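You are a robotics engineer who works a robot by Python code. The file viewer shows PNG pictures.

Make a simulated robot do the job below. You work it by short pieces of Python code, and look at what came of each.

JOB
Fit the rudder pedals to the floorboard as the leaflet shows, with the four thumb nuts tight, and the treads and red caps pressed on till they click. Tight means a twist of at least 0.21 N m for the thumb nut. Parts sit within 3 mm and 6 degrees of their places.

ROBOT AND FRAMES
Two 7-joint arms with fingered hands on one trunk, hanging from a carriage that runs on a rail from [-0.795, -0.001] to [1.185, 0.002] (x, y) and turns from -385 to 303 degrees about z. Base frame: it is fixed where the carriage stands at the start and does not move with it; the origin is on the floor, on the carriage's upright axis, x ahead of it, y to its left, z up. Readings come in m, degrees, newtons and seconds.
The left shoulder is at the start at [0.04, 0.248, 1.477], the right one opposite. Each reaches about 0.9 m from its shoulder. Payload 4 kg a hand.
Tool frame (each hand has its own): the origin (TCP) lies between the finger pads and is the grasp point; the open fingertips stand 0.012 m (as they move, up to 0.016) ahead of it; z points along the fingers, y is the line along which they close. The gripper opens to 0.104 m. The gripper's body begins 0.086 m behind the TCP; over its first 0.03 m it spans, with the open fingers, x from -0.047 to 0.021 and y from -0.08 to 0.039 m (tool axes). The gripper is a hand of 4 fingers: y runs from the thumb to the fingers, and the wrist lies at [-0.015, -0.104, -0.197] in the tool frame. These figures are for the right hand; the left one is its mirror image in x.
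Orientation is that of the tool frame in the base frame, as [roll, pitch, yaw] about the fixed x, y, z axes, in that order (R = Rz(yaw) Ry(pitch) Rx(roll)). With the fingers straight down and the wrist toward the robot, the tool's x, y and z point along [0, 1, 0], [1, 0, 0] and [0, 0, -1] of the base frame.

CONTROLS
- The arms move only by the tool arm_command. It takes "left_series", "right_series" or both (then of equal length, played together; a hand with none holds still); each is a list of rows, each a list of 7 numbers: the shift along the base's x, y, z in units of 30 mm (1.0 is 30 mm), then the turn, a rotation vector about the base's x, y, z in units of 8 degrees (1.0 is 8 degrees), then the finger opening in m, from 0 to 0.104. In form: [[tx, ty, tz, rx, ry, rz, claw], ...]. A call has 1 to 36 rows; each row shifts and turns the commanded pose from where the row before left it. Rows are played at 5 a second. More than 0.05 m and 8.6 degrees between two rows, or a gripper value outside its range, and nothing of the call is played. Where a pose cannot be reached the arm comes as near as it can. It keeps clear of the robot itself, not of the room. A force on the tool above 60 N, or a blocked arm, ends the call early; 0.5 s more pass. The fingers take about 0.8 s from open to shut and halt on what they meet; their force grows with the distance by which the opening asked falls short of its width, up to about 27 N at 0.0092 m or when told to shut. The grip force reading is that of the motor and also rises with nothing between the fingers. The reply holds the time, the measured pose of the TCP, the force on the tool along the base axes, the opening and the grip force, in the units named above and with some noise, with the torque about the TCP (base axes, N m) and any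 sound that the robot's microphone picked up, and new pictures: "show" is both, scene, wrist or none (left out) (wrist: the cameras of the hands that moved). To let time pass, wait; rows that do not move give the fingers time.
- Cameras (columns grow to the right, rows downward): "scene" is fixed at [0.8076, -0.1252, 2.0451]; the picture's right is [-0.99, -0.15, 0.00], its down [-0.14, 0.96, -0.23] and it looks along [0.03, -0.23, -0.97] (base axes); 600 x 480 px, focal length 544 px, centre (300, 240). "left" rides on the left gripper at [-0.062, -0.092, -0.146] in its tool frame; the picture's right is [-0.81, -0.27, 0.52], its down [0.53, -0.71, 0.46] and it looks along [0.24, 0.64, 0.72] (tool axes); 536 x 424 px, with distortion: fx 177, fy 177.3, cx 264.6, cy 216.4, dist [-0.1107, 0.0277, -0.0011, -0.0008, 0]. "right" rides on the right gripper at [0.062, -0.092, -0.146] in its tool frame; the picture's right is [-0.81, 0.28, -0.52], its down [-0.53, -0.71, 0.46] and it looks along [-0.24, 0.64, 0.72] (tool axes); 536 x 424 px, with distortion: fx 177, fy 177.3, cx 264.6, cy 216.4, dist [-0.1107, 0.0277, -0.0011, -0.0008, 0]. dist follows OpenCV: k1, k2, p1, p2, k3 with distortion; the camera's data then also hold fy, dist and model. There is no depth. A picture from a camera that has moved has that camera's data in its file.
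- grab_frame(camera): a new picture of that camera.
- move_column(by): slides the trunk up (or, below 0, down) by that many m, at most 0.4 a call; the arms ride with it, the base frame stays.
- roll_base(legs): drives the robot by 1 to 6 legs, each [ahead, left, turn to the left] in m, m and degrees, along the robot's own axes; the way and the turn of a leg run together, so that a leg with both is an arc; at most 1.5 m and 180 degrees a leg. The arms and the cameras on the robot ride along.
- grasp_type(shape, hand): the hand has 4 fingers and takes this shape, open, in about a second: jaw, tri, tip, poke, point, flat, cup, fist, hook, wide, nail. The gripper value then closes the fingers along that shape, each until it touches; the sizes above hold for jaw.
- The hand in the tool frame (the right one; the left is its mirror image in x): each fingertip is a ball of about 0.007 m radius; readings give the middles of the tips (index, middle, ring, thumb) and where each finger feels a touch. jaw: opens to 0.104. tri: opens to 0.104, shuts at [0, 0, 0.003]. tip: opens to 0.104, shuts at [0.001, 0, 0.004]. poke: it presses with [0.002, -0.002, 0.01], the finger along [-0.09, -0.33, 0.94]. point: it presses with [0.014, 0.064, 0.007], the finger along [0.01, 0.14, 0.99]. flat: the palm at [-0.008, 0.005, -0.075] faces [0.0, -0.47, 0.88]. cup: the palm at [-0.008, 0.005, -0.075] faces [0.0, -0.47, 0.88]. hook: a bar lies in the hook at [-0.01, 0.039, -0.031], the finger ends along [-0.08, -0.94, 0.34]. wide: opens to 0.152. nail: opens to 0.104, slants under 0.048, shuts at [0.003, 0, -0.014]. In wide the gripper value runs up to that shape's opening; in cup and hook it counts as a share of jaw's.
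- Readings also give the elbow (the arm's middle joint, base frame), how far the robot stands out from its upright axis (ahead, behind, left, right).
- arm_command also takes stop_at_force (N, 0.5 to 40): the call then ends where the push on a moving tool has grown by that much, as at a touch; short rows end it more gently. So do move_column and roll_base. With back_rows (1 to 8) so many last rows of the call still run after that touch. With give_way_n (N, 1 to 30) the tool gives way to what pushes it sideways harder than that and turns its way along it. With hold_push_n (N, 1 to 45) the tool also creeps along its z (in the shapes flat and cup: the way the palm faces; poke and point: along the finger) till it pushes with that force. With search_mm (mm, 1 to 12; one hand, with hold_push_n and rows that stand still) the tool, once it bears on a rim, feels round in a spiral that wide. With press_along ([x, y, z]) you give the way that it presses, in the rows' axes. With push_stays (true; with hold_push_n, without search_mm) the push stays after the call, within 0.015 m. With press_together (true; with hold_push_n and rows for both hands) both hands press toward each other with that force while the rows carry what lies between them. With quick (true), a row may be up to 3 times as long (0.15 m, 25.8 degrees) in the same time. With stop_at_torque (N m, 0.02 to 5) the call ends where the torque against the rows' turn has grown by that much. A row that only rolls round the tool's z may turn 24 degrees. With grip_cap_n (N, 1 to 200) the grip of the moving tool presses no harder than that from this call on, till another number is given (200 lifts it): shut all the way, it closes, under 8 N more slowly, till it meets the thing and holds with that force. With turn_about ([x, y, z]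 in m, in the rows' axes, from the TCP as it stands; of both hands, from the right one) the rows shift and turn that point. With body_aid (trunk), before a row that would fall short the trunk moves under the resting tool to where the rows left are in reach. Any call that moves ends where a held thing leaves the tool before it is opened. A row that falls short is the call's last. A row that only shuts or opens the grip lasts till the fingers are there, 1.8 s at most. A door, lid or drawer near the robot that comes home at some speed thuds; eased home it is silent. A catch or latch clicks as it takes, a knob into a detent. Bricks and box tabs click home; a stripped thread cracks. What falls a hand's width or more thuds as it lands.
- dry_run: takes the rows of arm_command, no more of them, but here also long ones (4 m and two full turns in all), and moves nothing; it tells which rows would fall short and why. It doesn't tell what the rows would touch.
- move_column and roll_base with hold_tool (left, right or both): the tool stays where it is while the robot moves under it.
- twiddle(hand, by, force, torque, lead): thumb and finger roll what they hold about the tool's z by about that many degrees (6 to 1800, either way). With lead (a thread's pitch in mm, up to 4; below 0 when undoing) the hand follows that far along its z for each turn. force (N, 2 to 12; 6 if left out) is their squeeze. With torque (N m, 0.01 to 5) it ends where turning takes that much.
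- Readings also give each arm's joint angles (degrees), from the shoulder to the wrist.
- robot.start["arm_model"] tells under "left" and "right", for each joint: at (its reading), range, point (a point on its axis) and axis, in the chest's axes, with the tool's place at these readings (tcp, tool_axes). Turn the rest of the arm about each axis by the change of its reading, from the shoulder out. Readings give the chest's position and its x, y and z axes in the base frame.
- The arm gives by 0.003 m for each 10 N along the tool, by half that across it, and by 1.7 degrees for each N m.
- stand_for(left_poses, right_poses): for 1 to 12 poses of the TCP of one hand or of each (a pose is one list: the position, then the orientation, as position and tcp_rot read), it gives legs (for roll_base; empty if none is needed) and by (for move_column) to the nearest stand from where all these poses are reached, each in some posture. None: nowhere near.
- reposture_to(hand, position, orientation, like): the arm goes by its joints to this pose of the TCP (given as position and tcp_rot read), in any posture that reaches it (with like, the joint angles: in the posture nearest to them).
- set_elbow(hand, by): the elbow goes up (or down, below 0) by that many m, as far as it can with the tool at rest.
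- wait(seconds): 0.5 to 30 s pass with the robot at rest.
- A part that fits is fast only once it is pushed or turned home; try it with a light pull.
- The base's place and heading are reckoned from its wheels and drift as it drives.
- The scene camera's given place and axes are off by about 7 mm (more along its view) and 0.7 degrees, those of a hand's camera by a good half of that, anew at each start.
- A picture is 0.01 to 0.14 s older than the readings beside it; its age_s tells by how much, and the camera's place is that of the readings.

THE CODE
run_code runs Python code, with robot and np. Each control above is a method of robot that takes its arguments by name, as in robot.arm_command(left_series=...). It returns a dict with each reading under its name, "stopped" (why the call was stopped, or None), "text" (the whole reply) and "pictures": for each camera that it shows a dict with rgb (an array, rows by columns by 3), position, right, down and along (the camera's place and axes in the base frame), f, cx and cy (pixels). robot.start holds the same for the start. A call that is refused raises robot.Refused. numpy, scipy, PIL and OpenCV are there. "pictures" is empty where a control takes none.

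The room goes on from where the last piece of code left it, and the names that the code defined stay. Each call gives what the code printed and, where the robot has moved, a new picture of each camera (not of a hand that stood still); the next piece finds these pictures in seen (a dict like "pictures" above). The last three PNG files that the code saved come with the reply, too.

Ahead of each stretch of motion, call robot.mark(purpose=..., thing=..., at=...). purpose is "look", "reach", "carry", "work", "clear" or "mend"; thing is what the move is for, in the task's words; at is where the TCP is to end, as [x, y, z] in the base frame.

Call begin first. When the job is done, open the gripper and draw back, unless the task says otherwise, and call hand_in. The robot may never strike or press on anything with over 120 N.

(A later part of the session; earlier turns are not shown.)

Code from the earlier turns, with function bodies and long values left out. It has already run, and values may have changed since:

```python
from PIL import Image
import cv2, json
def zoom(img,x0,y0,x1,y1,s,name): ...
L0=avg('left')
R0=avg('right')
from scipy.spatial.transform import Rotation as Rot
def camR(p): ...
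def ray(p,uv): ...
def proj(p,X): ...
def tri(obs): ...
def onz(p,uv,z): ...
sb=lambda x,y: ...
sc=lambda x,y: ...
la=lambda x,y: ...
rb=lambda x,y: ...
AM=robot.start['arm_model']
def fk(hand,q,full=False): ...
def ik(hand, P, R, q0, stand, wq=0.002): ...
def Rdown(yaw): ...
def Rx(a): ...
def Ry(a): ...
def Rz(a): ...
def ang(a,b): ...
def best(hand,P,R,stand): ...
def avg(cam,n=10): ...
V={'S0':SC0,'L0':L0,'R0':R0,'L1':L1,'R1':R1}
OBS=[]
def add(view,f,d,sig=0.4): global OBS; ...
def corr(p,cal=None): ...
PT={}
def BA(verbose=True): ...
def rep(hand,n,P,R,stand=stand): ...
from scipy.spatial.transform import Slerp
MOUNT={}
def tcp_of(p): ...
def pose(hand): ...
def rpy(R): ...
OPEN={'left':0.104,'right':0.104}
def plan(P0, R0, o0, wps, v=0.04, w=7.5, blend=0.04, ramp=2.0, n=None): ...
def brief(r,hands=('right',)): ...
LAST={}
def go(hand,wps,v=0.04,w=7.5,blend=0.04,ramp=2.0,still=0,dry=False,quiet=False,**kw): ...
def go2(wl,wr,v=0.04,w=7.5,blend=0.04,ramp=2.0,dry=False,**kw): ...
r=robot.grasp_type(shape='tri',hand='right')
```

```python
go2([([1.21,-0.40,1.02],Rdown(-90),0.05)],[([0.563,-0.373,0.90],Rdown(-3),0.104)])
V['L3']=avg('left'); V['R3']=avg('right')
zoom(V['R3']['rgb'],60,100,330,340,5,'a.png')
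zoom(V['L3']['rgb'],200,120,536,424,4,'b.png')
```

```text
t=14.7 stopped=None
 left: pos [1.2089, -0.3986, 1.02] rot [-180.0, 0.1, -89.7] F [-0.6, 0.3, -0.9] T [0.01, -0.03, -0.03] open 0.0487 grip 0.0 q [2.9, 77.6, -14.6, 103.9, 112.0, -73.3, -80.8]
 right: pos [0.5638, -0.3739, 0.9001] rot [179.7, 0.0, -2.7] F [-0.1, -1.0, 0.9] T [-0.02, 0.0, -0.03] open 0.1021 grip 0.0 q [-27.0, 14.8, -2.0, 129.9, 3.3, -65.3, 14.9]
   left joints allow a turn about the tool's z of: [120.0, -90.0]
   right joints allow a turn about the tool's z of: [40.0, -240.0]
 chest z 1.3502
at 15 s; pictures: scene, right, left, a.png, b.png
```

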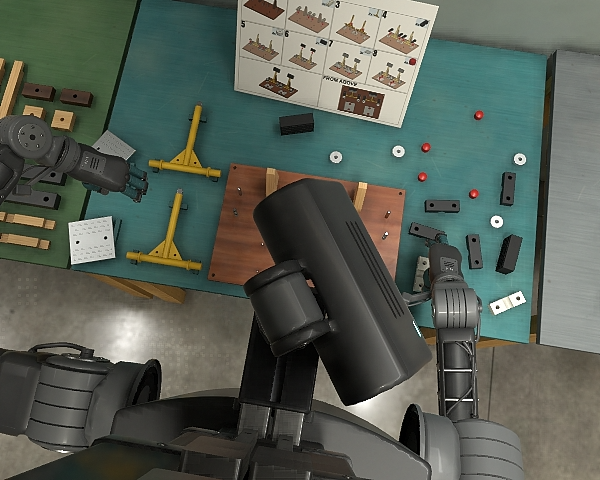

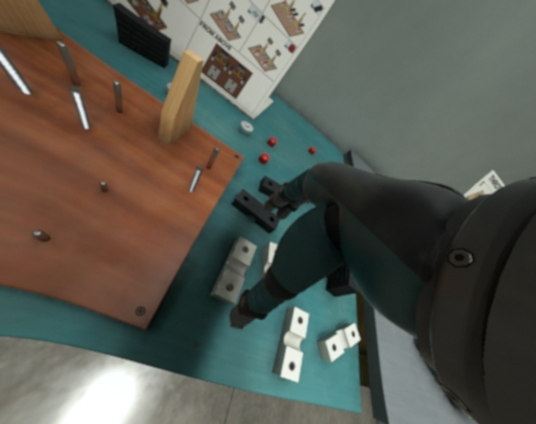

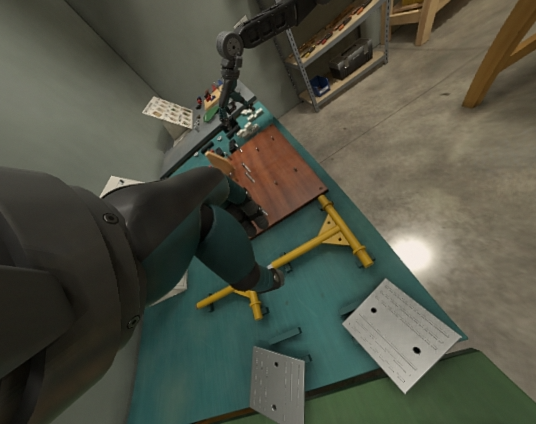

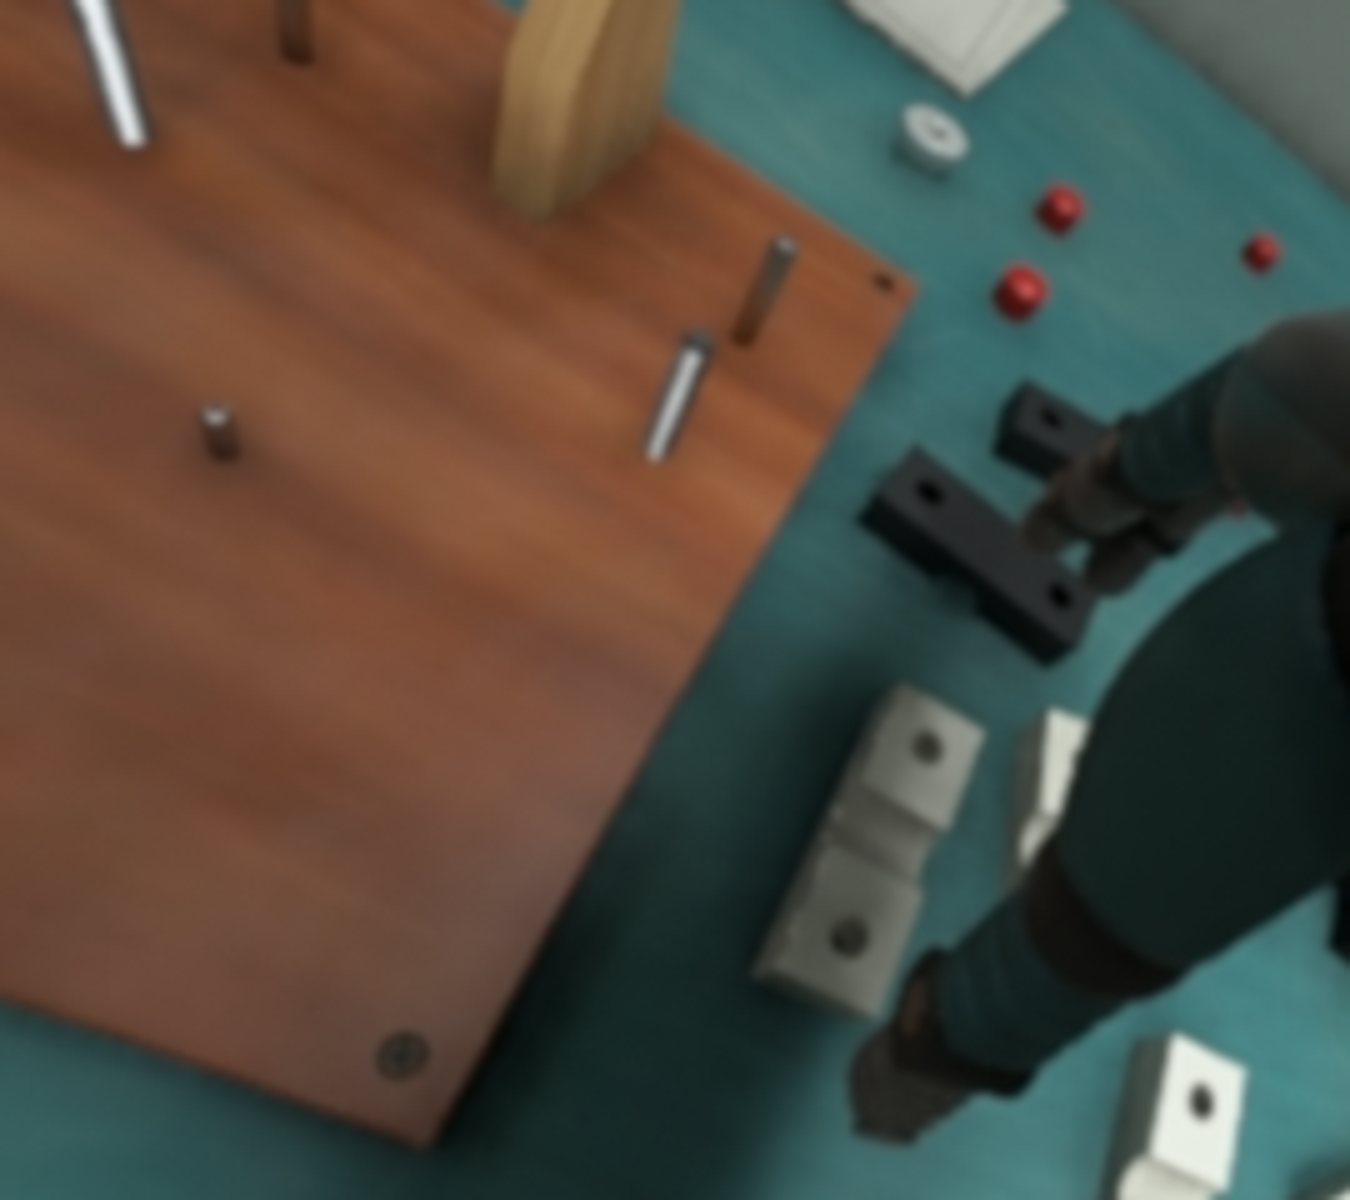

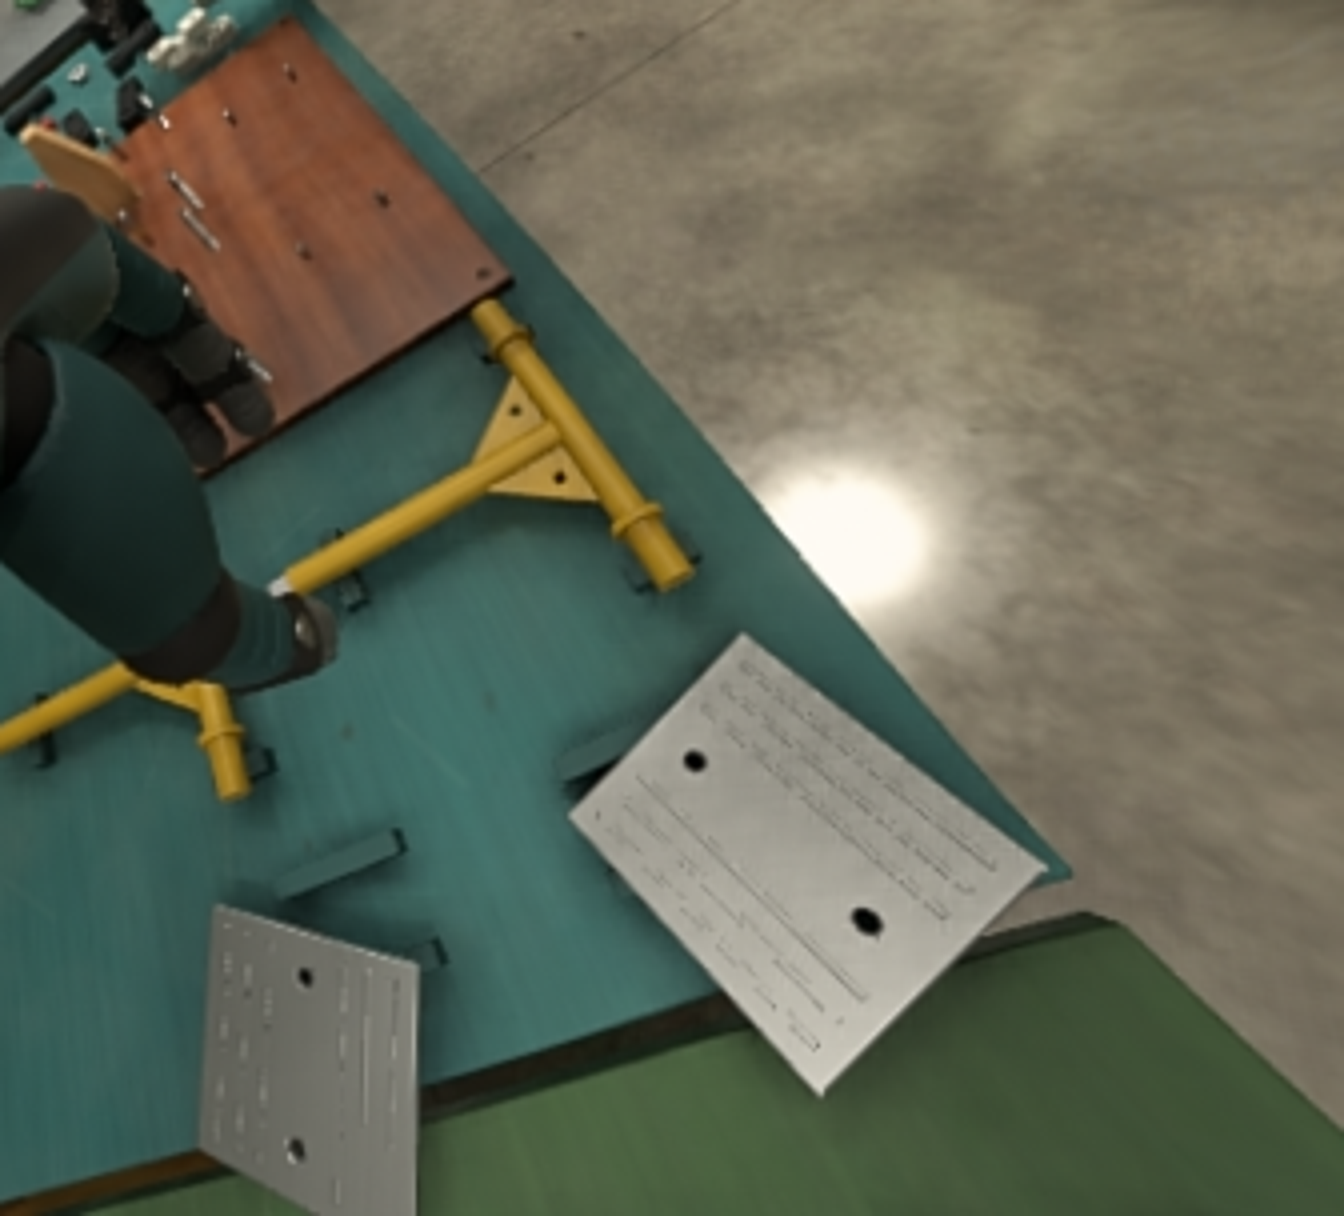

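```python
from scipy import ndimage as ndi
def ortho(p,c,half,res=0.00025,ex=(-1,0,0),ey=(0,1,0),cal=True,order=3):
    q=corr(p) if cal else p
    hx,hy=(half,half) if np.isscalar(half) else half
    xs=np.arange(-hx,hx+1e-9,res); ys=np.arange(-hy,hy+1e-9,res)
    G=np.array(c)[None,None]+xs[None,:,None]*np.array(ex)+ys[:,None,None]*np.array(ey)
    uv=proj(q,G.reshape(-1,3)).reshape(len(ys),len(xs),2).astype(np.float32)
    im=cv2.remap(np.asarray(p['rgb'],np.float32),uv[...,0]-0.5,uv[...,1]-0.5,cv2.INTER_CUBIC,borderMode=cv2.BORDER_CONSTANT)
    return im,G
def blob(p,c,rad=0.004,search=0.003,dark=True,frac=0.4,ex=(-1,0,0),ey=(0,1,0)):
    c=np.array(c,float)
    im,G=ortho(p,c,search+2.2*rad,0.0002,ex,ey); g=im.mean(2); g=g if dark else -g
    D=np.linalg.norm(G-c,axis=2)
    s=ndi.gaussian_filter(g,rad/0.0002*0.5)-ndi.gaussian_filter(g,rad/0.0002*1.0)
    j=np.unravel_index(np.argmin(np.where(D<=search,s,1e9)),s.shape); cc=G[j]
    for it in range(4):
        D=np.linalg.norm(G-cc,axis=2); ring=(D>1.5*rad)&(D<1.9*rad); ins=D<1.5*rad
        dd=(G-cc); A=np.stack([np.ones(D.shape),dd@np.array(ex,float),dd@np.array(ey,float)],-1)
        co=np.linalg.lstsq(A[ring],g[ring],rcond=None)[0]; d=A@co-g; dm=np.percentile(d[ins],97)
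        wgt=np.clip((d/dm-frac+0.15)/0.3,0,1)*ins
        cc=(G*wgt[...,None]).sum((0,1))/wgt.sum()
    return cc,dm,2*np.sqrt(wgt.sum()/np.pi)*0.0002,np.std(d[ring])/dm
def auto(view,names,sig=0.25,rad=0.004,search=0.003,dark=True,show=True):
    global OBS
    p=V[view]; out=[]
    for n in names:
        uv=proj(corr(p),PT[n])
        if not(6<uv[0]<p['rgb'].shape[1]-6 and 6<uv[1]<p['rgb'].shape[0]-6): continue
        cc,dm,dia,qq=blob(p,PT[n],rad,search,dark)
        ok=qq<0.22 and dm>6
        out.append(f"{n}:{np.round((cc-PT[n])[:2]*1000,1)} d{dia*1000:.1f} q{qq:.2f}{'' if ok else ' BAD'}")
        if ok:
            OBS=[o for o in OBS if not(o[0]==view and o[1]==n)]; OBS.append((view,n,proj(corr(p),cc),sig))
    if show: print(view,'; '.join(out))
W=['w%d%s'%(i,s) for i in (1,2,3,4) for s in 'ab']; B=['b%d%s'%(i,s) for i in (1,2,3,4) for s in 'ab']; CS=['TR','BR','BL','TL']
auto('S0',W+B+CS+['h2a','h2b'],0.12)
auto('L1',W[:4]+B+CS+['h2a','h2b'],0.2)
auto('R1',W+B+['TR','BR'],0.25)
auto('R0',W+B[:6]+['BR'],0.25)
auto('L0',W[:3]+B[:3]+['TR','BR'],0.25)
auto('L2',W[:4]+B[:4]+B[6:]+['TR','BR','BL','h2b'],0.2,search=0.004)
auto('R2',W+B+['TR','BR'],0.25,search=0.004)
auto('R3',['w1a','w1b','w3a','w3b','w4a','w4b','b1a','b2a','TR','BR'],0.25,search=0.004)
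auto('L3',['BL','h2a','h2b'],0.2,search=0.006)
auto('L3',['pBg1','pBg2'],0.2,rad=0.0025,search=0.005)
add('R3',lambda x,y:(60+x/5,100+y/5),{'pinR1':(216,415),'s4f':(698,341),'s4b':(783,246),'n2':(935,132),'r1':(1021,292),'r2':(1061,210),'r4':(1262,253)},0.4)
sd=BA()
for n in sorted(PT): print(n,PT[n],np.round(sd[n]*1000,1))
```

```text
S0 w1a:[-0.3  0.5] d8.9 q0.03; w1b:[-0.2  0.5] d8.9 q0.03; w2a:[-0.1  0.5] d8.9 q0.03; w2b:[-0.2  0.3] d8.7 q0.03; w3a:[-0.6  0.6] d8.8 q0.03; w3b:[-0.1  0.3] d9.0 q0.03; w4a:[0.  0.3] d9.1 q0.04; w4b:[-0.   0.3] d8.5 q0.03; b1a:[-0.4  0.6] d10.0 q0.06; b1b:[-0.2  0.3] d9.6 q0.17; b2a:[-0.1  0.5] d9.8 q0.06; b2b:[-0.1  0.4] d9.6 q0.07; b3a:[-0.4  0.6] d9.8 q0.06; b3b:[-1.  -0.4] d8.8 q0.08; b4a:[-0.3  0.4] d9.7 q0.07; b4b:[-0.1  0.2] d9.6 q0.06; TR:[-0.5  0.6] d7.6 q0.05; BR:[-0.5  0.5] d8.1 q0.05; BL:[-0.6  0.1] d7.5 q0.04; TL:[-0.7  0.1] d7.9 q0.07; h2a:[-0.3  0.3] d7.4 q0.04; h2b:[-0.4  0.3] d7.4 q0.03
L1 w1a:[0.  0.3] d9.3 q0.04; w1b:[0.2 0.4] d9.2 q0.03; w2a:[0.1 0.3] d9.1 q0.03; w2b:[-0. -0.] d9.4 q0.04; b1a:[0.  0.4] d9.5 q0.06; b1b:[-0.1  0.4] d9.7 q0.13; b2a:[-0.2 -0.1] d9.2 q0.07; b2b:[-0.1 -0.1] d9.1 q0.11; b3a:[0.  0.4] d9.7 q0.11; b3b:[0.2 0.1] d9.8 q0.07; b4a:[-0.5 -0. ] d9.0 q0.07; b4b:[ 0.  -0.1] d9.3 q0.06; TR:[-0.1  0.1] d8.3 q0.04; BR:[-0.1  0. ] d7.9 q0.03; BL:[-0.6  0.3] d8.1 q0.03; TL:[-0.5  0.2] d8.4 q0.14; h2a:[0.3 0.6] d9.1 q0.07; h2b:[-0.3  0.8] d8.3 q0.06
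R1 w1a:[-0.1 -0. ] d8.6 q0.06; w1b:[-0.7  0.2] d8.6 q0.05; w2a:[-0.2  0.2] d8.7 q0.06; w2b:[-0.6  0. ] d8.5 q0.05; w3a:[-0.7  0.7] d8.6 q0.05; w3b:[-0.6  0.4] d8.3 q0.05; w4a:[-0.3  0.4] d8.6 q0.06; w4b:[-0.4  0.5] d8.4 q0.04; b1a:[-0.8 -0. ] d8.9 q0.07; b1b:[-0.9 -0.1] d9.0 q0.06; b2a:[-0.7 -0.1] d9.1 q0.08; b2b:[-0.3 -0.2] d9.4 q0.08; b3a:[-0.9  0.4] d9.1 q0.07; b3b:[-0.7  0.2] d8.9 q0.06; b4a:[-1.2 -1.8] d9.8 q0.13; b4b:[-1.1 -0.9] d9.6 q0.09; TR:[-0.6  0.3] d9.1 q0.07; BR:[-0.5  0.1] d8.0 q0.05
R0 w1a:[ 0.8 -0.1] d9.4 q0.12; w1b:[0.1 0. ] d9.0 q0.11; w2a:[0.1 0.1] d9.1 q0.09; w2b:[ 0.5 -0.1] d8.9 q0.07; w3a:[-0.2  0.2] d8.8 q0.07; w3b:[ 0.2 -0. ] d8.7 q0.05; w4a:[-0.6  0. ] d8.5 q0.05; w4b:[-0.  -0.2] d8.5 q0.05; b1a:[ 0.4 -0.5] d9.4 q0.09; b1b:[-0.2 -0.5] d9.2 q0.07; b2a:[ 1.  -0.6] d9.7 q0.12; b2b:[ 0.1 -1. ] d9.4 q0.08; b3a:[-0.6 -0. ] d9.0 q0.08; b3b:[-0.5 -0.3] d8.8 q0.06; BR:[ 1.6 -0.2] d9.4 q0.15
L0 w1a:[-0.4 -0.5] d8.9 q0.05; w1b:[-0.2 -0.4] d8.9 q0.04; w2a:[-0.3 -0.1] d8.8 q0.03; b1a:[-0.5 -0.1] d9.1 q0.06; b1b:[-0.4 -0.2] d9.2 q0.08; b2a:[-0.1  0.3] d9.3 q0.08; TR:[-0.6  0.4] d7.8 q0.04; BR:[-0.5 -0.5] d8.1 q0.05
L2 w1a:[-0.2  0.6] d9.3 q0.02; w1b:[-0.2  0.8] d9.3 q0.01; w2a:[-0.2  0.8] d9.2 q0.02; w2b:[-0.   0.2] d8.4 q0.46 BAD; b1a:[-0.5  0.6] d9.9 q0.06; b1b:[-0.6  0.4] d9.7 q0.05; b2a:[-0.2  0.8] d9.5 q0.04; b2b:[-0.4  0.6] d9.4 q0.04; b4a:[-1.5 -0.1] d8.9 q0.05; b4b:[-0.8  0.2] d9.2 q0.05; TR:[-0.4  0.7] d7.5 q0.03; BR:[-0.1  0.6] d8.2 q0.03; h2b:[1. 1.] d8.4 q0.11
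R2 w1a:[-0.6 -0.6] d8.3 q0.04; w1b:[-0.8 -0.4] d8.3 q0.03; w2a:[-0.7 -0.4] d8.3 q0.04; w2b:[-0.7 -0.4] d8.4 q0.04; w3a:[-0.9  0.2] d8.5 q0.04; w3b:[-0.5  0.1] d8.4 q0.03; w4a:[-0.7  0.1] d8.5 q0.04; w4b:[-0.5 -0.1] d8.7 q0.05; b1a:[-1.5 -0.5] d8.7 q0.05; b1b:[-1.2 -0.4] d8.7 q0.06; b2a:[-1.2 -0.7] d9.0 q0.07; b2b:[-1.1 -1.2] d9.2 q0.08; b3a:[-1.3 -0.2] d8.7 q0.06; b3b:[-1.1 -0.2] d8.6 q0.05; b4a:[-3.2 -2.7] d9.9 q0.16; b4b:[-2.  -1.1] d9.3 q0.09; TR:[-1.7 -0.3] d9.2 q0.08; BR:[-0.9 -0.9] d7.6 q0.03
R3 w1a:[1.6 2. ] d8.7 q0.04; w1b:[1.5 2.1] d9.1 q0.06; w3a:[1.8 2.1] d8.4 q0.02; w3b:[2.3 1.6] d8.6 q0.02; w4a:[2.6 2. ] d8.3 q0.05; w4b:[2.6 1.7] d8.3 q0.04; b1a:[1.2 2.7] d8.5 q0.04; b2a:[1.3 2.8] d8.5 q0.06; TR:[0.6 3.4] d8.4 q0.05; BR:[0.8 1.4] d8.4 q0.05
L3 BL:[2.6 2.4] d8.5 q0.05; h2a:[1.3 3.2] d7.6 q0.01; h2b:[1.6 3.4] d7.5 q0.02
L3 pBg1:[4.  2.8] d5.6 q0.06; pBg2:[2.6 2.9] d5.5 q0.06
scene [-3.4  2.9 -4.8] [ 0.13  0.24 -1.22] sd [2.5 3.  2.8] [0.14 0.1  0.08]
left [-1.2 -1.4  0.3] [-0.27  0.1  -0.23] sd [1.4 1.3 1.9] [0.05 0.06 0.07]
right [ 2.7 -1.5 15.1] [ 0.01  0.08 -0.84] sd [1.4 1.4 1.9] [0.07 0.03 0.06]
odo [-0.0063 -0.004   0.0008]
S0 rms 0.08 []
L0 rms 0.29 [('TL', [1.3, -0.4])]
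R0 rms 0.3 []
L1 rms 0.18 []
R1 rms 0.18 []
L2 rms 0.09 []
R2 rms 0.21 [('b4a', [-0.7, 0.1])]
R3 rms 0.14 []
L3 rms 0.06 []
BL [ 1.0279 -0.2959  0.833 ] [0.6 0.6 2.6]
BR [ 0.632  -0.2994  0.833 ] [0.8 0.8 2.6]
TL [ 1.0304 -0.5572  0.8329] [0.4 0.5 2.6]
TR [ 0.6343 -0.5608  0.8329] [0.6 0.7 2.6]
b1a [ 0.5878 -0.4803  0.8389] [0.6 0.8 2.6]
b1b [ 0.5364 -0.473   0.839 ] [0.7 0.9 2.6]
b2a [ 0.5594 -0.543   0.839 ] [0.6 0.8 2.6]
b2b [ 0.5081 -0.551   0.839 ] [0.7 0.9 2.6]
b3a [ 0.4545 -0.4761  0.839 ] [0.7 1.  2.6]
b3b [ 0.443  -0.4256  0.839 ] [0.8 1.  2.6]
b4a [ 0.3846 -0.6423  0.8391] [0.8 1.1 2.6]
b4b [ 0.3846 -0.5903  0.839 ] [0.7 1.1 2.6]
h2a [ 1.3484 -0.3171  0.8351] [0.8 0.7 2.8]
h2b [ 1.2876 -0.338   0.8362] [0.7 0.6 2.7]
n1 [ 0.7979 -0.6239  0.8359] [0.7 1.  2.7]
n2 [ 0.6527 -0.6647  0.8359] [0.7 1.  2.7]
n3 [ 0.4055 -0.5302  0.8359] [0.9 1.2 2.7]
n4 [ 0.3639 -0.6946  0.8359] [1.  1.4 2.7]
pAg1 [ 1.166  -0.5507  0.8397] [1.4 1.2 4. ]
pAg2 [ 1.1243 -0.5515  0.8378] [1.3 1.3 4.2]
pBg1 [ 1.1629 -0.3245  0.8418] [0.7 0.6 2.8]
pBg2 [ 1.1209 -0.3247  0.8418] [0.7 0.6 2.7]
pinL1 [ 0.9309 -0.3836  0.8437] [0.8 0.8 2.7]
pinL2 [ 0.9303 -0.3196  0.8437] [0.8 0.7 2.7]
pinR1 [ 0.7312 -0.3857  0.8437] [0.7 0.8 2.7]
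pinR2 [ 0.7305 -0.3214  0.8437] [0.8 0.8 2.7]
r1 [ 0.5875 -0.6127  0.83  ] [0.7 1.  2.7]
r2 [ 0.5878 -0.6883  0.83  ] [0.8 1.1 2.7]
r3 [ 0.4626 -0.5912  0.83  ] [0.8 1.1 2.7]
r4 [ 0.4699 -0.7952  0.83  ] [0.9 1.3 2.7]
s1b [ 1.004  -0.4947  0.8712] [0.7 0.7 2.7]
s1f [ 1.0033 -0.4426  0.8752] [0.8 0.7 2.7]
s2b [ 0.86   -0.4963  0.8712] [0.7 0.7 2.7]
s2f [ 0.8598 -0.4442  0.8752] [0.7 0.7 2.7]
s3b [ 0.8038 -0.4972  0.8712] [0.7 0.8 2.7]
s3f [ 0.8034 -0.4448  0.8752] [0.7 0.8 2.7]
s4b [ 0.6601 -0.4982  0.8712] [0.7 0.9 2.7]
s4f [ 0.66   -0.4468  0.8752] [0.7 0.9 2.7]
stopL [ 0.9311 -0.5218  0.946 ] [0.8 0.9 2.8]
stopR [ 0.7324 -0.5247  0.9461] [0.8 0.8 2.8]
w1a [ 0.5599 -0.4037  0.8384] [0.7 0.8 2.6]
w1b [ 0.5619 -0.3517  0.8383] [0.7 0.9 2.6]
w2a [ 0.5138 -0.4232  0.8384] [0.7 0.9 2.6]
w2b [ 0.5045 -0.372   0.8384] [0.8 0.9 2.6]
w3a [ 0.4555 -0.3489  0.8383] [0.8 1.  2.6]
w3b [ 0.4587 -0.2968  0.8383] [0.8 1.  2.6]
w4a [ 0.3435 -0.3589  0.8383] [0.9 1.1 2.6]
w4b [ 0.3876 -0.3311  0.8383] [0.8 1.1 2.6]
at 15 s; pictures: none, as the robot has not moved
```

```python
from PIL import ImageDraw
def oview(p,c,half,res=0.0002,ex=(-1,0,0),ey=(0,1,0),grid=0.01,gain=1.0,marks=(),gamma=1.0,label=''):
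    im,G=ortho(p,c,half,res,ex,ey)
    im=np.clip(255*(np.clip(im*gain,0,255)/255)**gamma,0,255).astype(np.uint8)
    I=Image.fromarray(im); d=ImageDraw.Draw(I); h,w=im.shape[:2]; cx,cy=(w-1)/2,(h-1)/2
    if grid:
        g=grid/res
        for i in range(-int(cx/g),int(cx/g)+1):
            for j in range(-int(cy/g),int(cy/g)+1):
                x,y=cx+i*g,cy+j*g; s=4 if (i==0 and j==0) else 1
                d.line([x-s,y,x+s,y],fill=(255,0,255)); d.line([x,y-s,x,y+s],fill=(255,0,255))
    for m in marks:
        m=np.atleast_2d(m); pts=[(cx+(q-c)@np.array(ex)/res,cy+(q-c)@np.array(ey)/res) for q in m]
        if len(pts)==1: x,y=pts[0]; d.ellipse([x-3,y-3,x+3,y+3],outline=(0,255,0))
        else: d.line(pts,fill=(0,255,0))
    if label: d.text((3,3),label,fill=(255,255,0))
    return I
def sheet(ims,name,cols=None):
    cols=cols or len(ims); w=max(i.width for i in ims); h=max(i.height for i in ims); rows=(len(ims)+cols-1)//cols
    S=Image.new('RGB',(w*cols,h*rows))
    for k,i in enumerate(ims): S.paste(i,((k%cols)*w,(k//cols)*h))
    S.save(name)
def frame(n):
    a,b=PT[n+'a'],PT[n+'b']; e=(b-a); e[2]=0; e/=np.linalg.norm(e); return (a+b)/2,np.array([-e[1],e[0],0]),e
c,ex,ey=frame('w1')
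sheet([oview(V[v],c,(0.03,0.052),0.00015,ex,ey,label=v) for v in ('S0','L2','R3','L0')],'a.png')
c,ex,ey=frame('b1')
sheet([oview(V[v],c,(0.03,0.052),0.00015,ex,ey,gamma=0.6,label=v) for v in ('S0','L2','R3','L0')],'b.png')
for v in ('L0','L2','R3'): print(v,corr(V[v])['position'])
```

```text
L0 [ 0.3613 -0.1118  1.3261]
L2 [ 0.7155 -0.3655  1.1999]
R3 [ 0.6251 -0.2953  1.0356]
at 15 s; pictures: a.png, b.png
```

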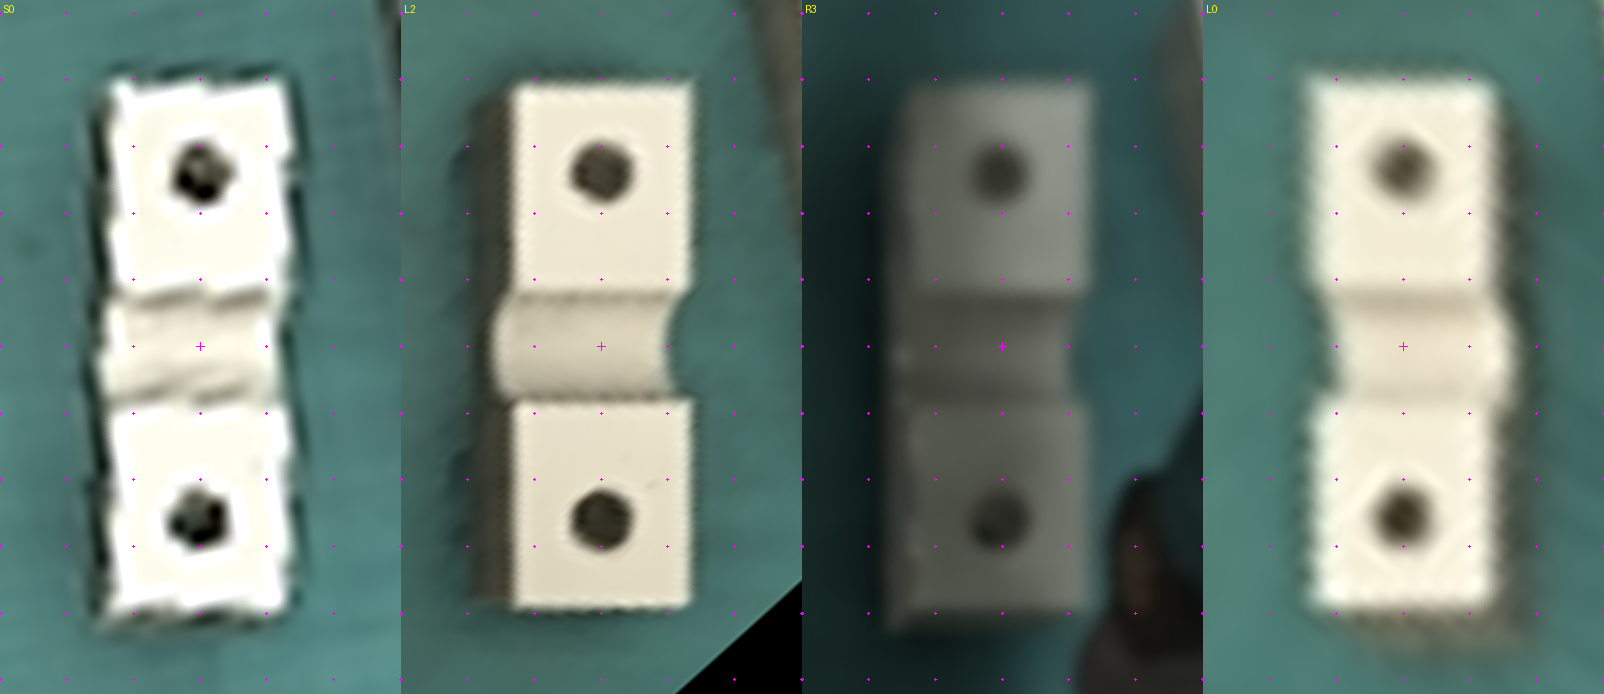

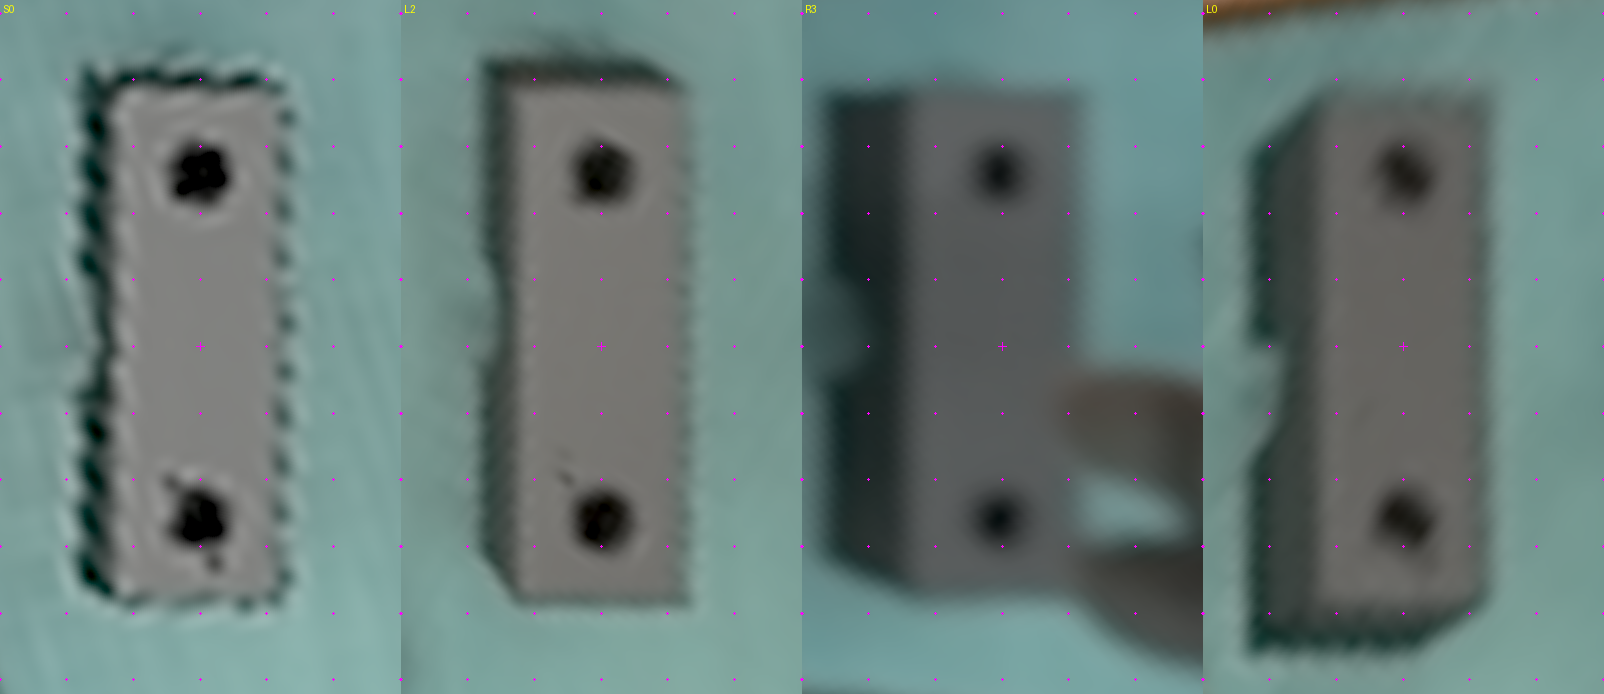

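```python
def yaw_of(v): return np.degrees(np.arctan2(v[0],-v[1]))
print(LAST['r']['left_fingertips'])
c=(PT['w1a']+PT['w1b'])/2; yw=yaw_of(PT['w1a']-PT['w1b']); print(c,yw)
robot.mark(purpose='reach',thing='first white saddle block',at=[c[0],c[1],0.835])
go('right',[([c[0],c[1],0.846],Rdown(yw),0.096)],v=0.025)
V['R4']=avg('right')
r=go('right',[([c[0],c[1],0.826],Rdown(yw),0.096)],v=0.002,ramp=0.5,stop_at_force=2.5)
print(pose('right')[0],r['right_fingertips'])
```

```text
[[-0.0059, 0.0325, 0.004], [0.011, 0.0326, 0.0039], [0.0273, 0.0324, 0.0001], [-0.0002, -0.0334, 0.0027]]
[ 0.5609 -0.3777  0.8384] -2.1417962013161085
t=16.0 stopped=None
 right: pos [0.5601, -0.3767, 0.8466] rot [-179.8, 0.0, -2.8] F [0.5, 0.6, 0.5] T [0.01, 0.04, 0.0] open 0.0947 grip 0.0 q [-26.6, 14.2, -3.0, 121.2, 2.5, -57.4, 14.6]
   right joints allow a turn about the tool's z of: [30.0, -230.0]
 chest z 1.3502
t=17.1 stopped=stopped in row 3 (right hand): the force on the tool changed by as much as was asked; the commanded pose now lies on the row's line, as far along as the tool got
 right: pos [0.5594, -0.3766, 0.8461] rot [-179.7, 0.1, -2.3] F [0.9, -0.4, 1.6] T [0.06, 0.01, -0.02] open 0.0933 grip 0.2 q [-26.5, 14.4, -3.0, 121.0, 2.9, -57.4, 14.4]
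   right_touch: [-, -, -, [0.0017, -0.0636, 0.0075]]
   right joints allow a turn about the tool's z of: [30.0, -230.0]
   stopped in row 3 (right hand): the force on the tool changed by as much as was asked; the commanded pose now lies on the row's line, as far along as the tool got
 chest z 1.3502
[ 0.5596 -0.3765  0.8456] [[0.009, 0.0545, 0.0044], [-0.0088, 0.0553, 0.0034], [-0.0247, -0.0071, -0.0551], [0.0008, -0.0567, 0.0019]]
at 17 s; pictures: scene, right
```

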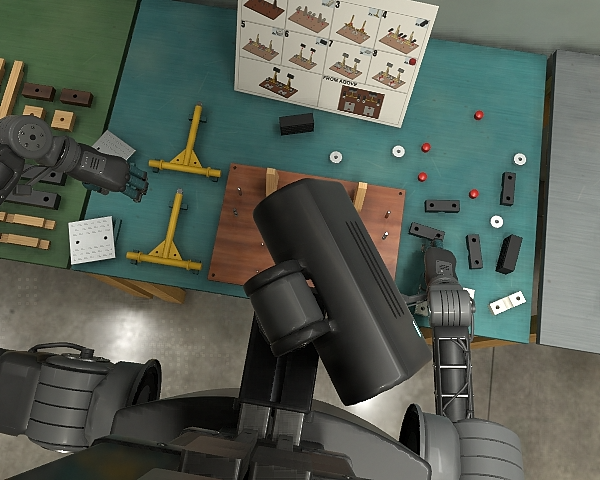

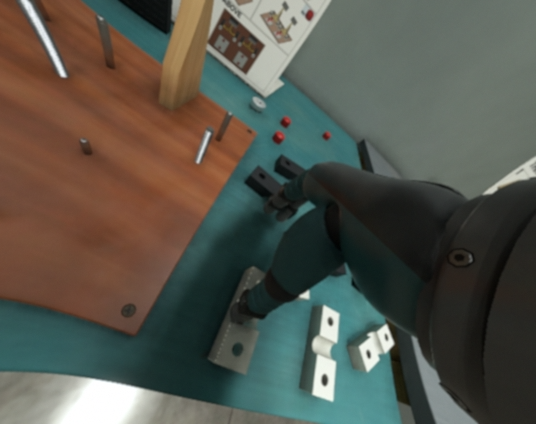

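```python
V['R5']=avg('right'); V['L5']=avg('left'); V['S5']=avg('scene')
c=np.array([0.55,-0.38,0.8384])
sheet([oview(V[v],c,(0.11,0.12),0.0005,label=v,gamma=0.7) for v in ('S0','R3','R4','R5','L3','L5')],'a.png',3)
zoom(V['R4']['rgb'],180,160,400,410,4,'b.png')
```

```text
at 17 s; pictures: a.png, b.png
```

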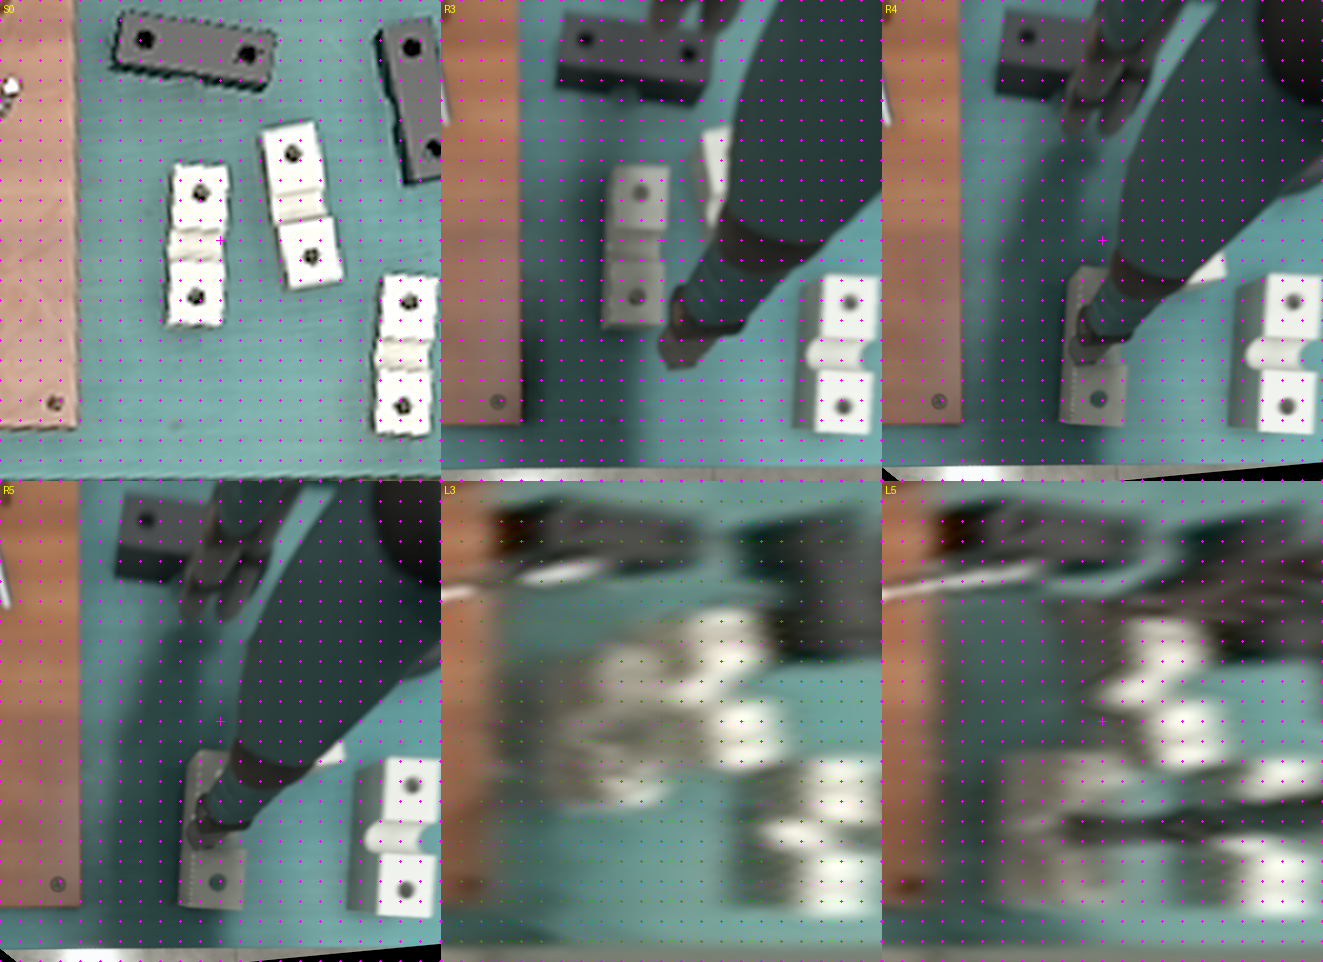

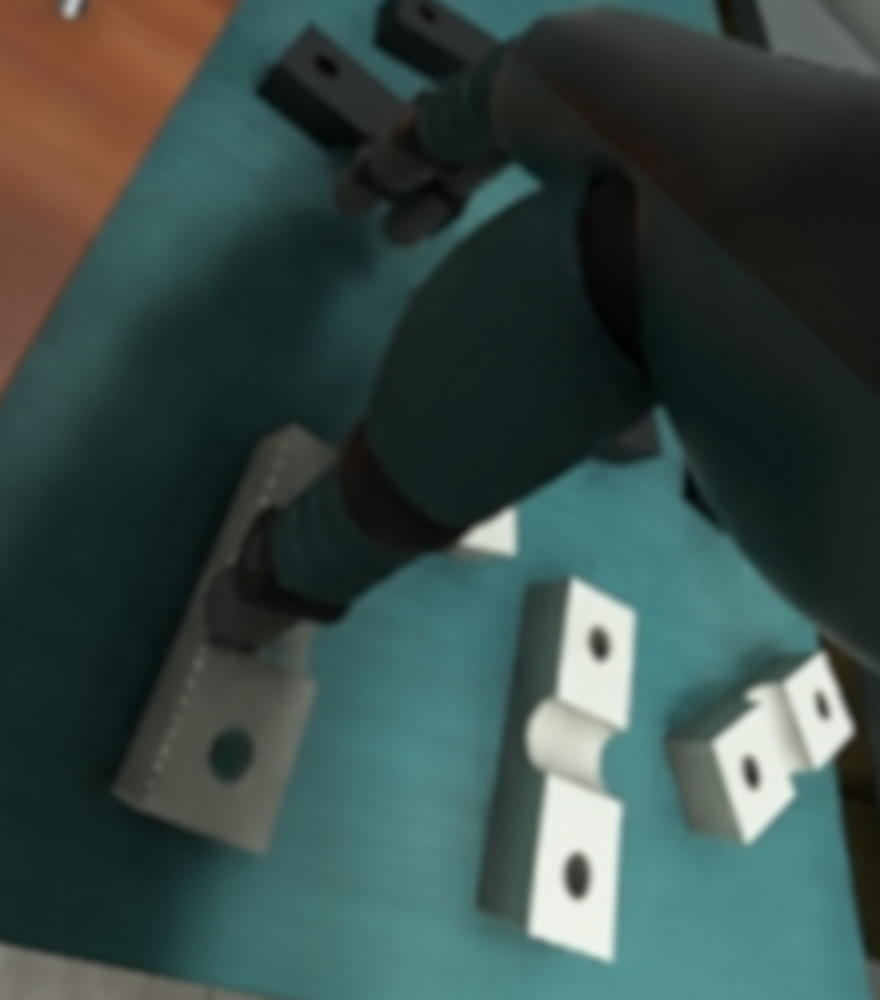

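```python
P,R=pose('right')
robot.mark(purpose='mend',thing='first white saddle block (it has shifted)',at=[0.553,-0.327,0.862])
go('right',[(P+[0,-0.002,0.02],None,None),([0.553,-0.327,0.864],Rdown(-2),None)],v=0.02,blend=0.008)
V['R6']=avg('right')
c=np.array([0.553,-0.327,0.8384])
sheet([oview(V['R6'],c,(0.06,0.07),0.0002,gamma=0.7)],'a.png')
for y in (-0.026,0.026): print(blob(V['R6'],c+[0,y,0],search=0.006))
```

```text
t=18.8 stopped=None
 right: pos [0.5536, -0.3263, 0.8638] rot [179.7, 0.0, -1.9] F [0.0, 0.9, -0.2] T [0.0, 0.0, 0.01] open 0.0929 grip 0.1 q [-37.3, 15.6, -0.1, 129.7, 3.6, -54.9, 14.5]
   right joints allow a turn about the tool's z of: [30.0, -240.0]
 chest z 1.3502
(array([ 0.5489, -0.3528,  0.8384]), np.float64(50.06912360517645), np.float64(0.008495878300056743), np.float64(0.052611523810843074))
(array([ 0.5532, -0.3009,  0.8384]), np.float64(39.504557505653665), np.float64(0.008654769602100959), np.float64(0.17645948295025987))
at 19 s; pictures: scene, right, a.png
```

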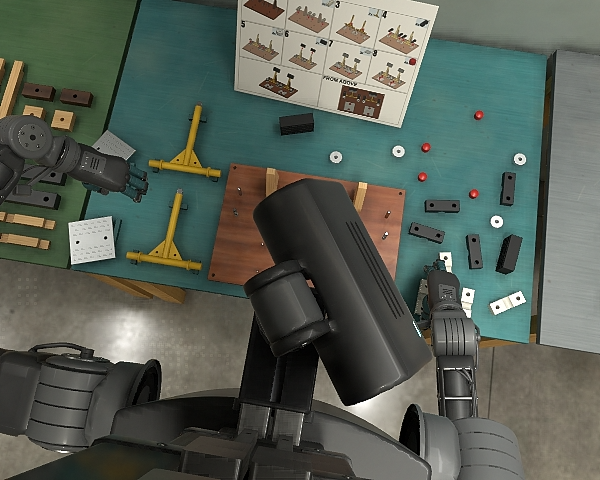

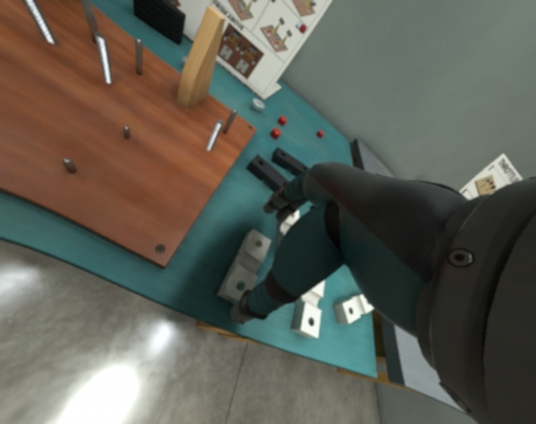

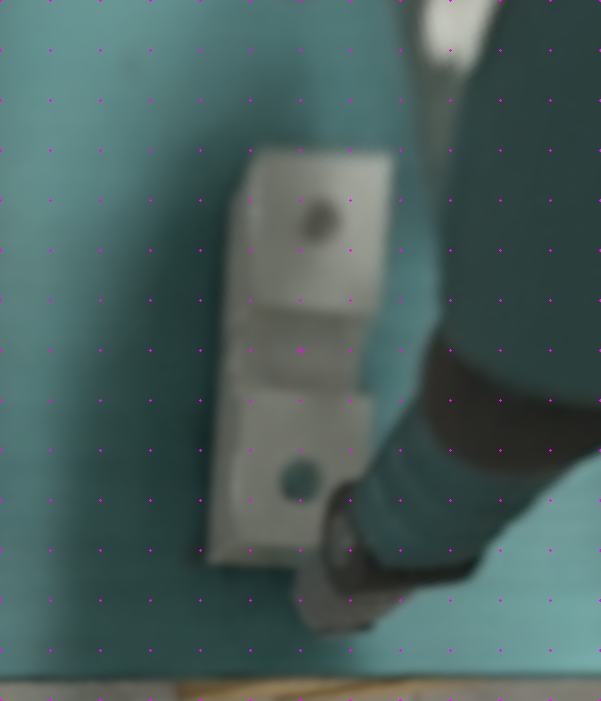

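```python
c=np.array([0.5511,-0.3268,0]); yw=-4.7
robot.mark(purpose='reach',thing='first white saddle block',at=[c[0],c[1],0.835])
r=go('right',[([c[0],c[1],0.852],Rdown(yw),None),([c[0],c[1],0.827],None,None)],v=0.004,w=2,ramp=0.5,blend=0.003,stop_at_force=2.5)
print(pose('right')[0],r['right_fingertips'])
V['R7']=avg('right')
sheet([oview(V['R7'],c+[0,0,0.8384],(0.06,0.07),0.0002,gamma=0.7)],'a.png')
```

```text
t=21.4 stopped=stopped in row 10 (right hand): the force on the tool changed by as much as was asked; the commanded pose now lies on the row's line, as far along as the tool got
 right: pos [0.5486, -0.327, 0.8319] rot [179.5, 0.0, -4.7] F [-0.8, 0.2, 1.9] T [-0.11, 0.05, -0.04] open 0.0933 grip 0.1 q [-36.8, 13.1, -0.5, 124.2, 0.4, -50.2, 15.9]
   right_touch: [-, [-0.0114, 0.0568, 0.0126], -, -]
   right joints allow a turn about the tool's z of: [20.0, -270.0]
   stopped in row 10 (right hand): the force on the tool changed by as much as was asked; the commanded pose now lies on the row's line, as far along as the tool got
 chest z 1.3502
[ 0.5489 -0.3278  0.8314] [[0.009, 0.0545, 0.0044], [-0.0086, 0.0553, 0.004], [-0.0247, -0.0071, -0.0551], [0.0006, -0.0557, 0.0026]]
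at 21 s; pictures: scene, right, a.png
```

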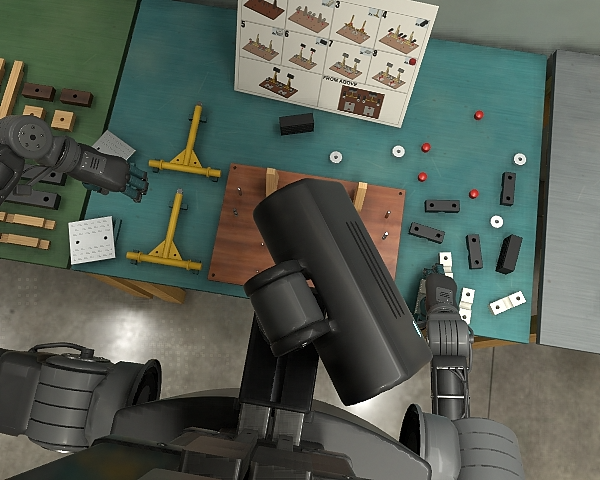

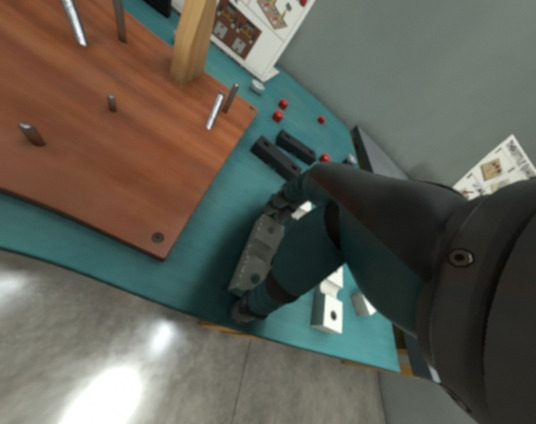

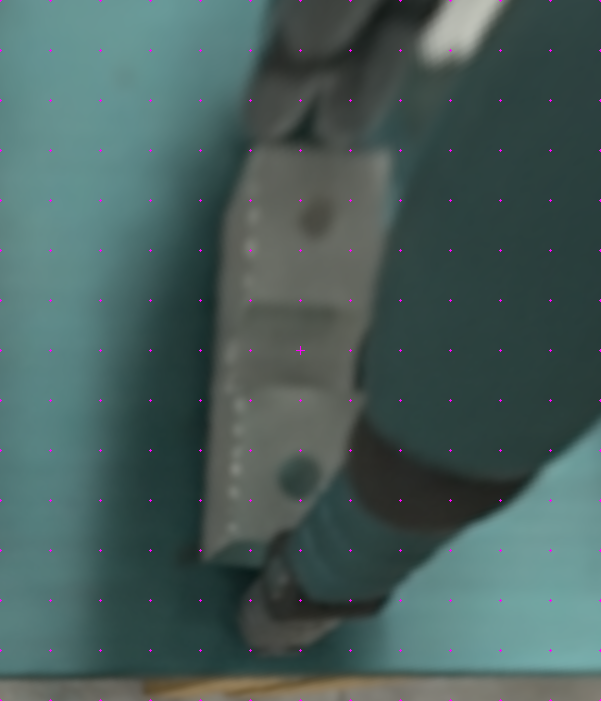

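```python
ZT=0.8202
robot.mark(purpose='reach',thing='first white saddle block',at=[0.5511,-0.3268,0.8335])
r=go('right',[([0.5511,-0.3270,0.8335],Rdown(-4.7),None)],v=0.003,ramp=0.5)
print(pose('right')[0])
def grip(hand,op=0.0,cap=20,n=1,**kw):
    r=robot.arm_command(**{hand+'_series':[[0,0,0,0,0,0,op]]*n},grip_cap_n=cap,**kw); OPEN[hand]=op; LAST['r']=r; brief(r,(hand,)); print(r[hand+'_fingertips']); return r
grip('right',0.06,18)
print(pose('right')[0],rpy(pose('right')[1]))
V['R8']=avg('right')
sheet([oview(V['R8'],np.array([0.5511,-0.3268,0.8384]),(0.06,0.07),0.0002,gamma=0.7)],'a.png')
```

```text
t=22.3 stopped=None
 right: pos [0.5513, -0.3256, 0.8336] rot [-179.5, -0.1, -4.6] F [0.9, 0.2, -0.7] T [-0.01, -0.03, 0.01] open 0.0936 grip 0.1 q [-36.5, 13.1, -0.7, 124.7, 0.9, -51.7, 15.9]
   right joints allow a turn about the tool's z of: [20.0, -270.0]
 chest z 1.3502
[ 0.5532 -0.3249  0.8338]
t=23.6 stopped=None
 right: pos [0.551, -0.3254, 0.8334] rot [-179.5, -0.1, -4.6] F [0.5, 0.5, -0.9] T [0.03, 0.0, -0.01] open 0.0745 grip 18.0 q [-36.5, 13.1, -0.7, 124.6, 0.9, -51.7, 15.9]
   left_mean force: [0.04, 0.13, -0.05]
   right_mean force: [0.0, 0.12, -0.03]
   right_touch: [[0.0093, 0.0385, 0.0041], [-0.0077, 0.0394, 0.0043], -, [0.0, -0.0387, 0.003]]
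   right joints allow a turn about the tool's z of: [20.0, -270.0]
 chest z 1.3502
[[0.0085, 0.0428, 0.0042], [-0.008, 0.043, 0.0037], [-0.0252, -0.0067, -0.0618], [-0.0005, -0.0441, 0.0023]]
[ 0.5529 -0.3247  0.8335] [-179.53   -0.19   -4.58]
at 24 s; pictures: scene, right, a.png
```

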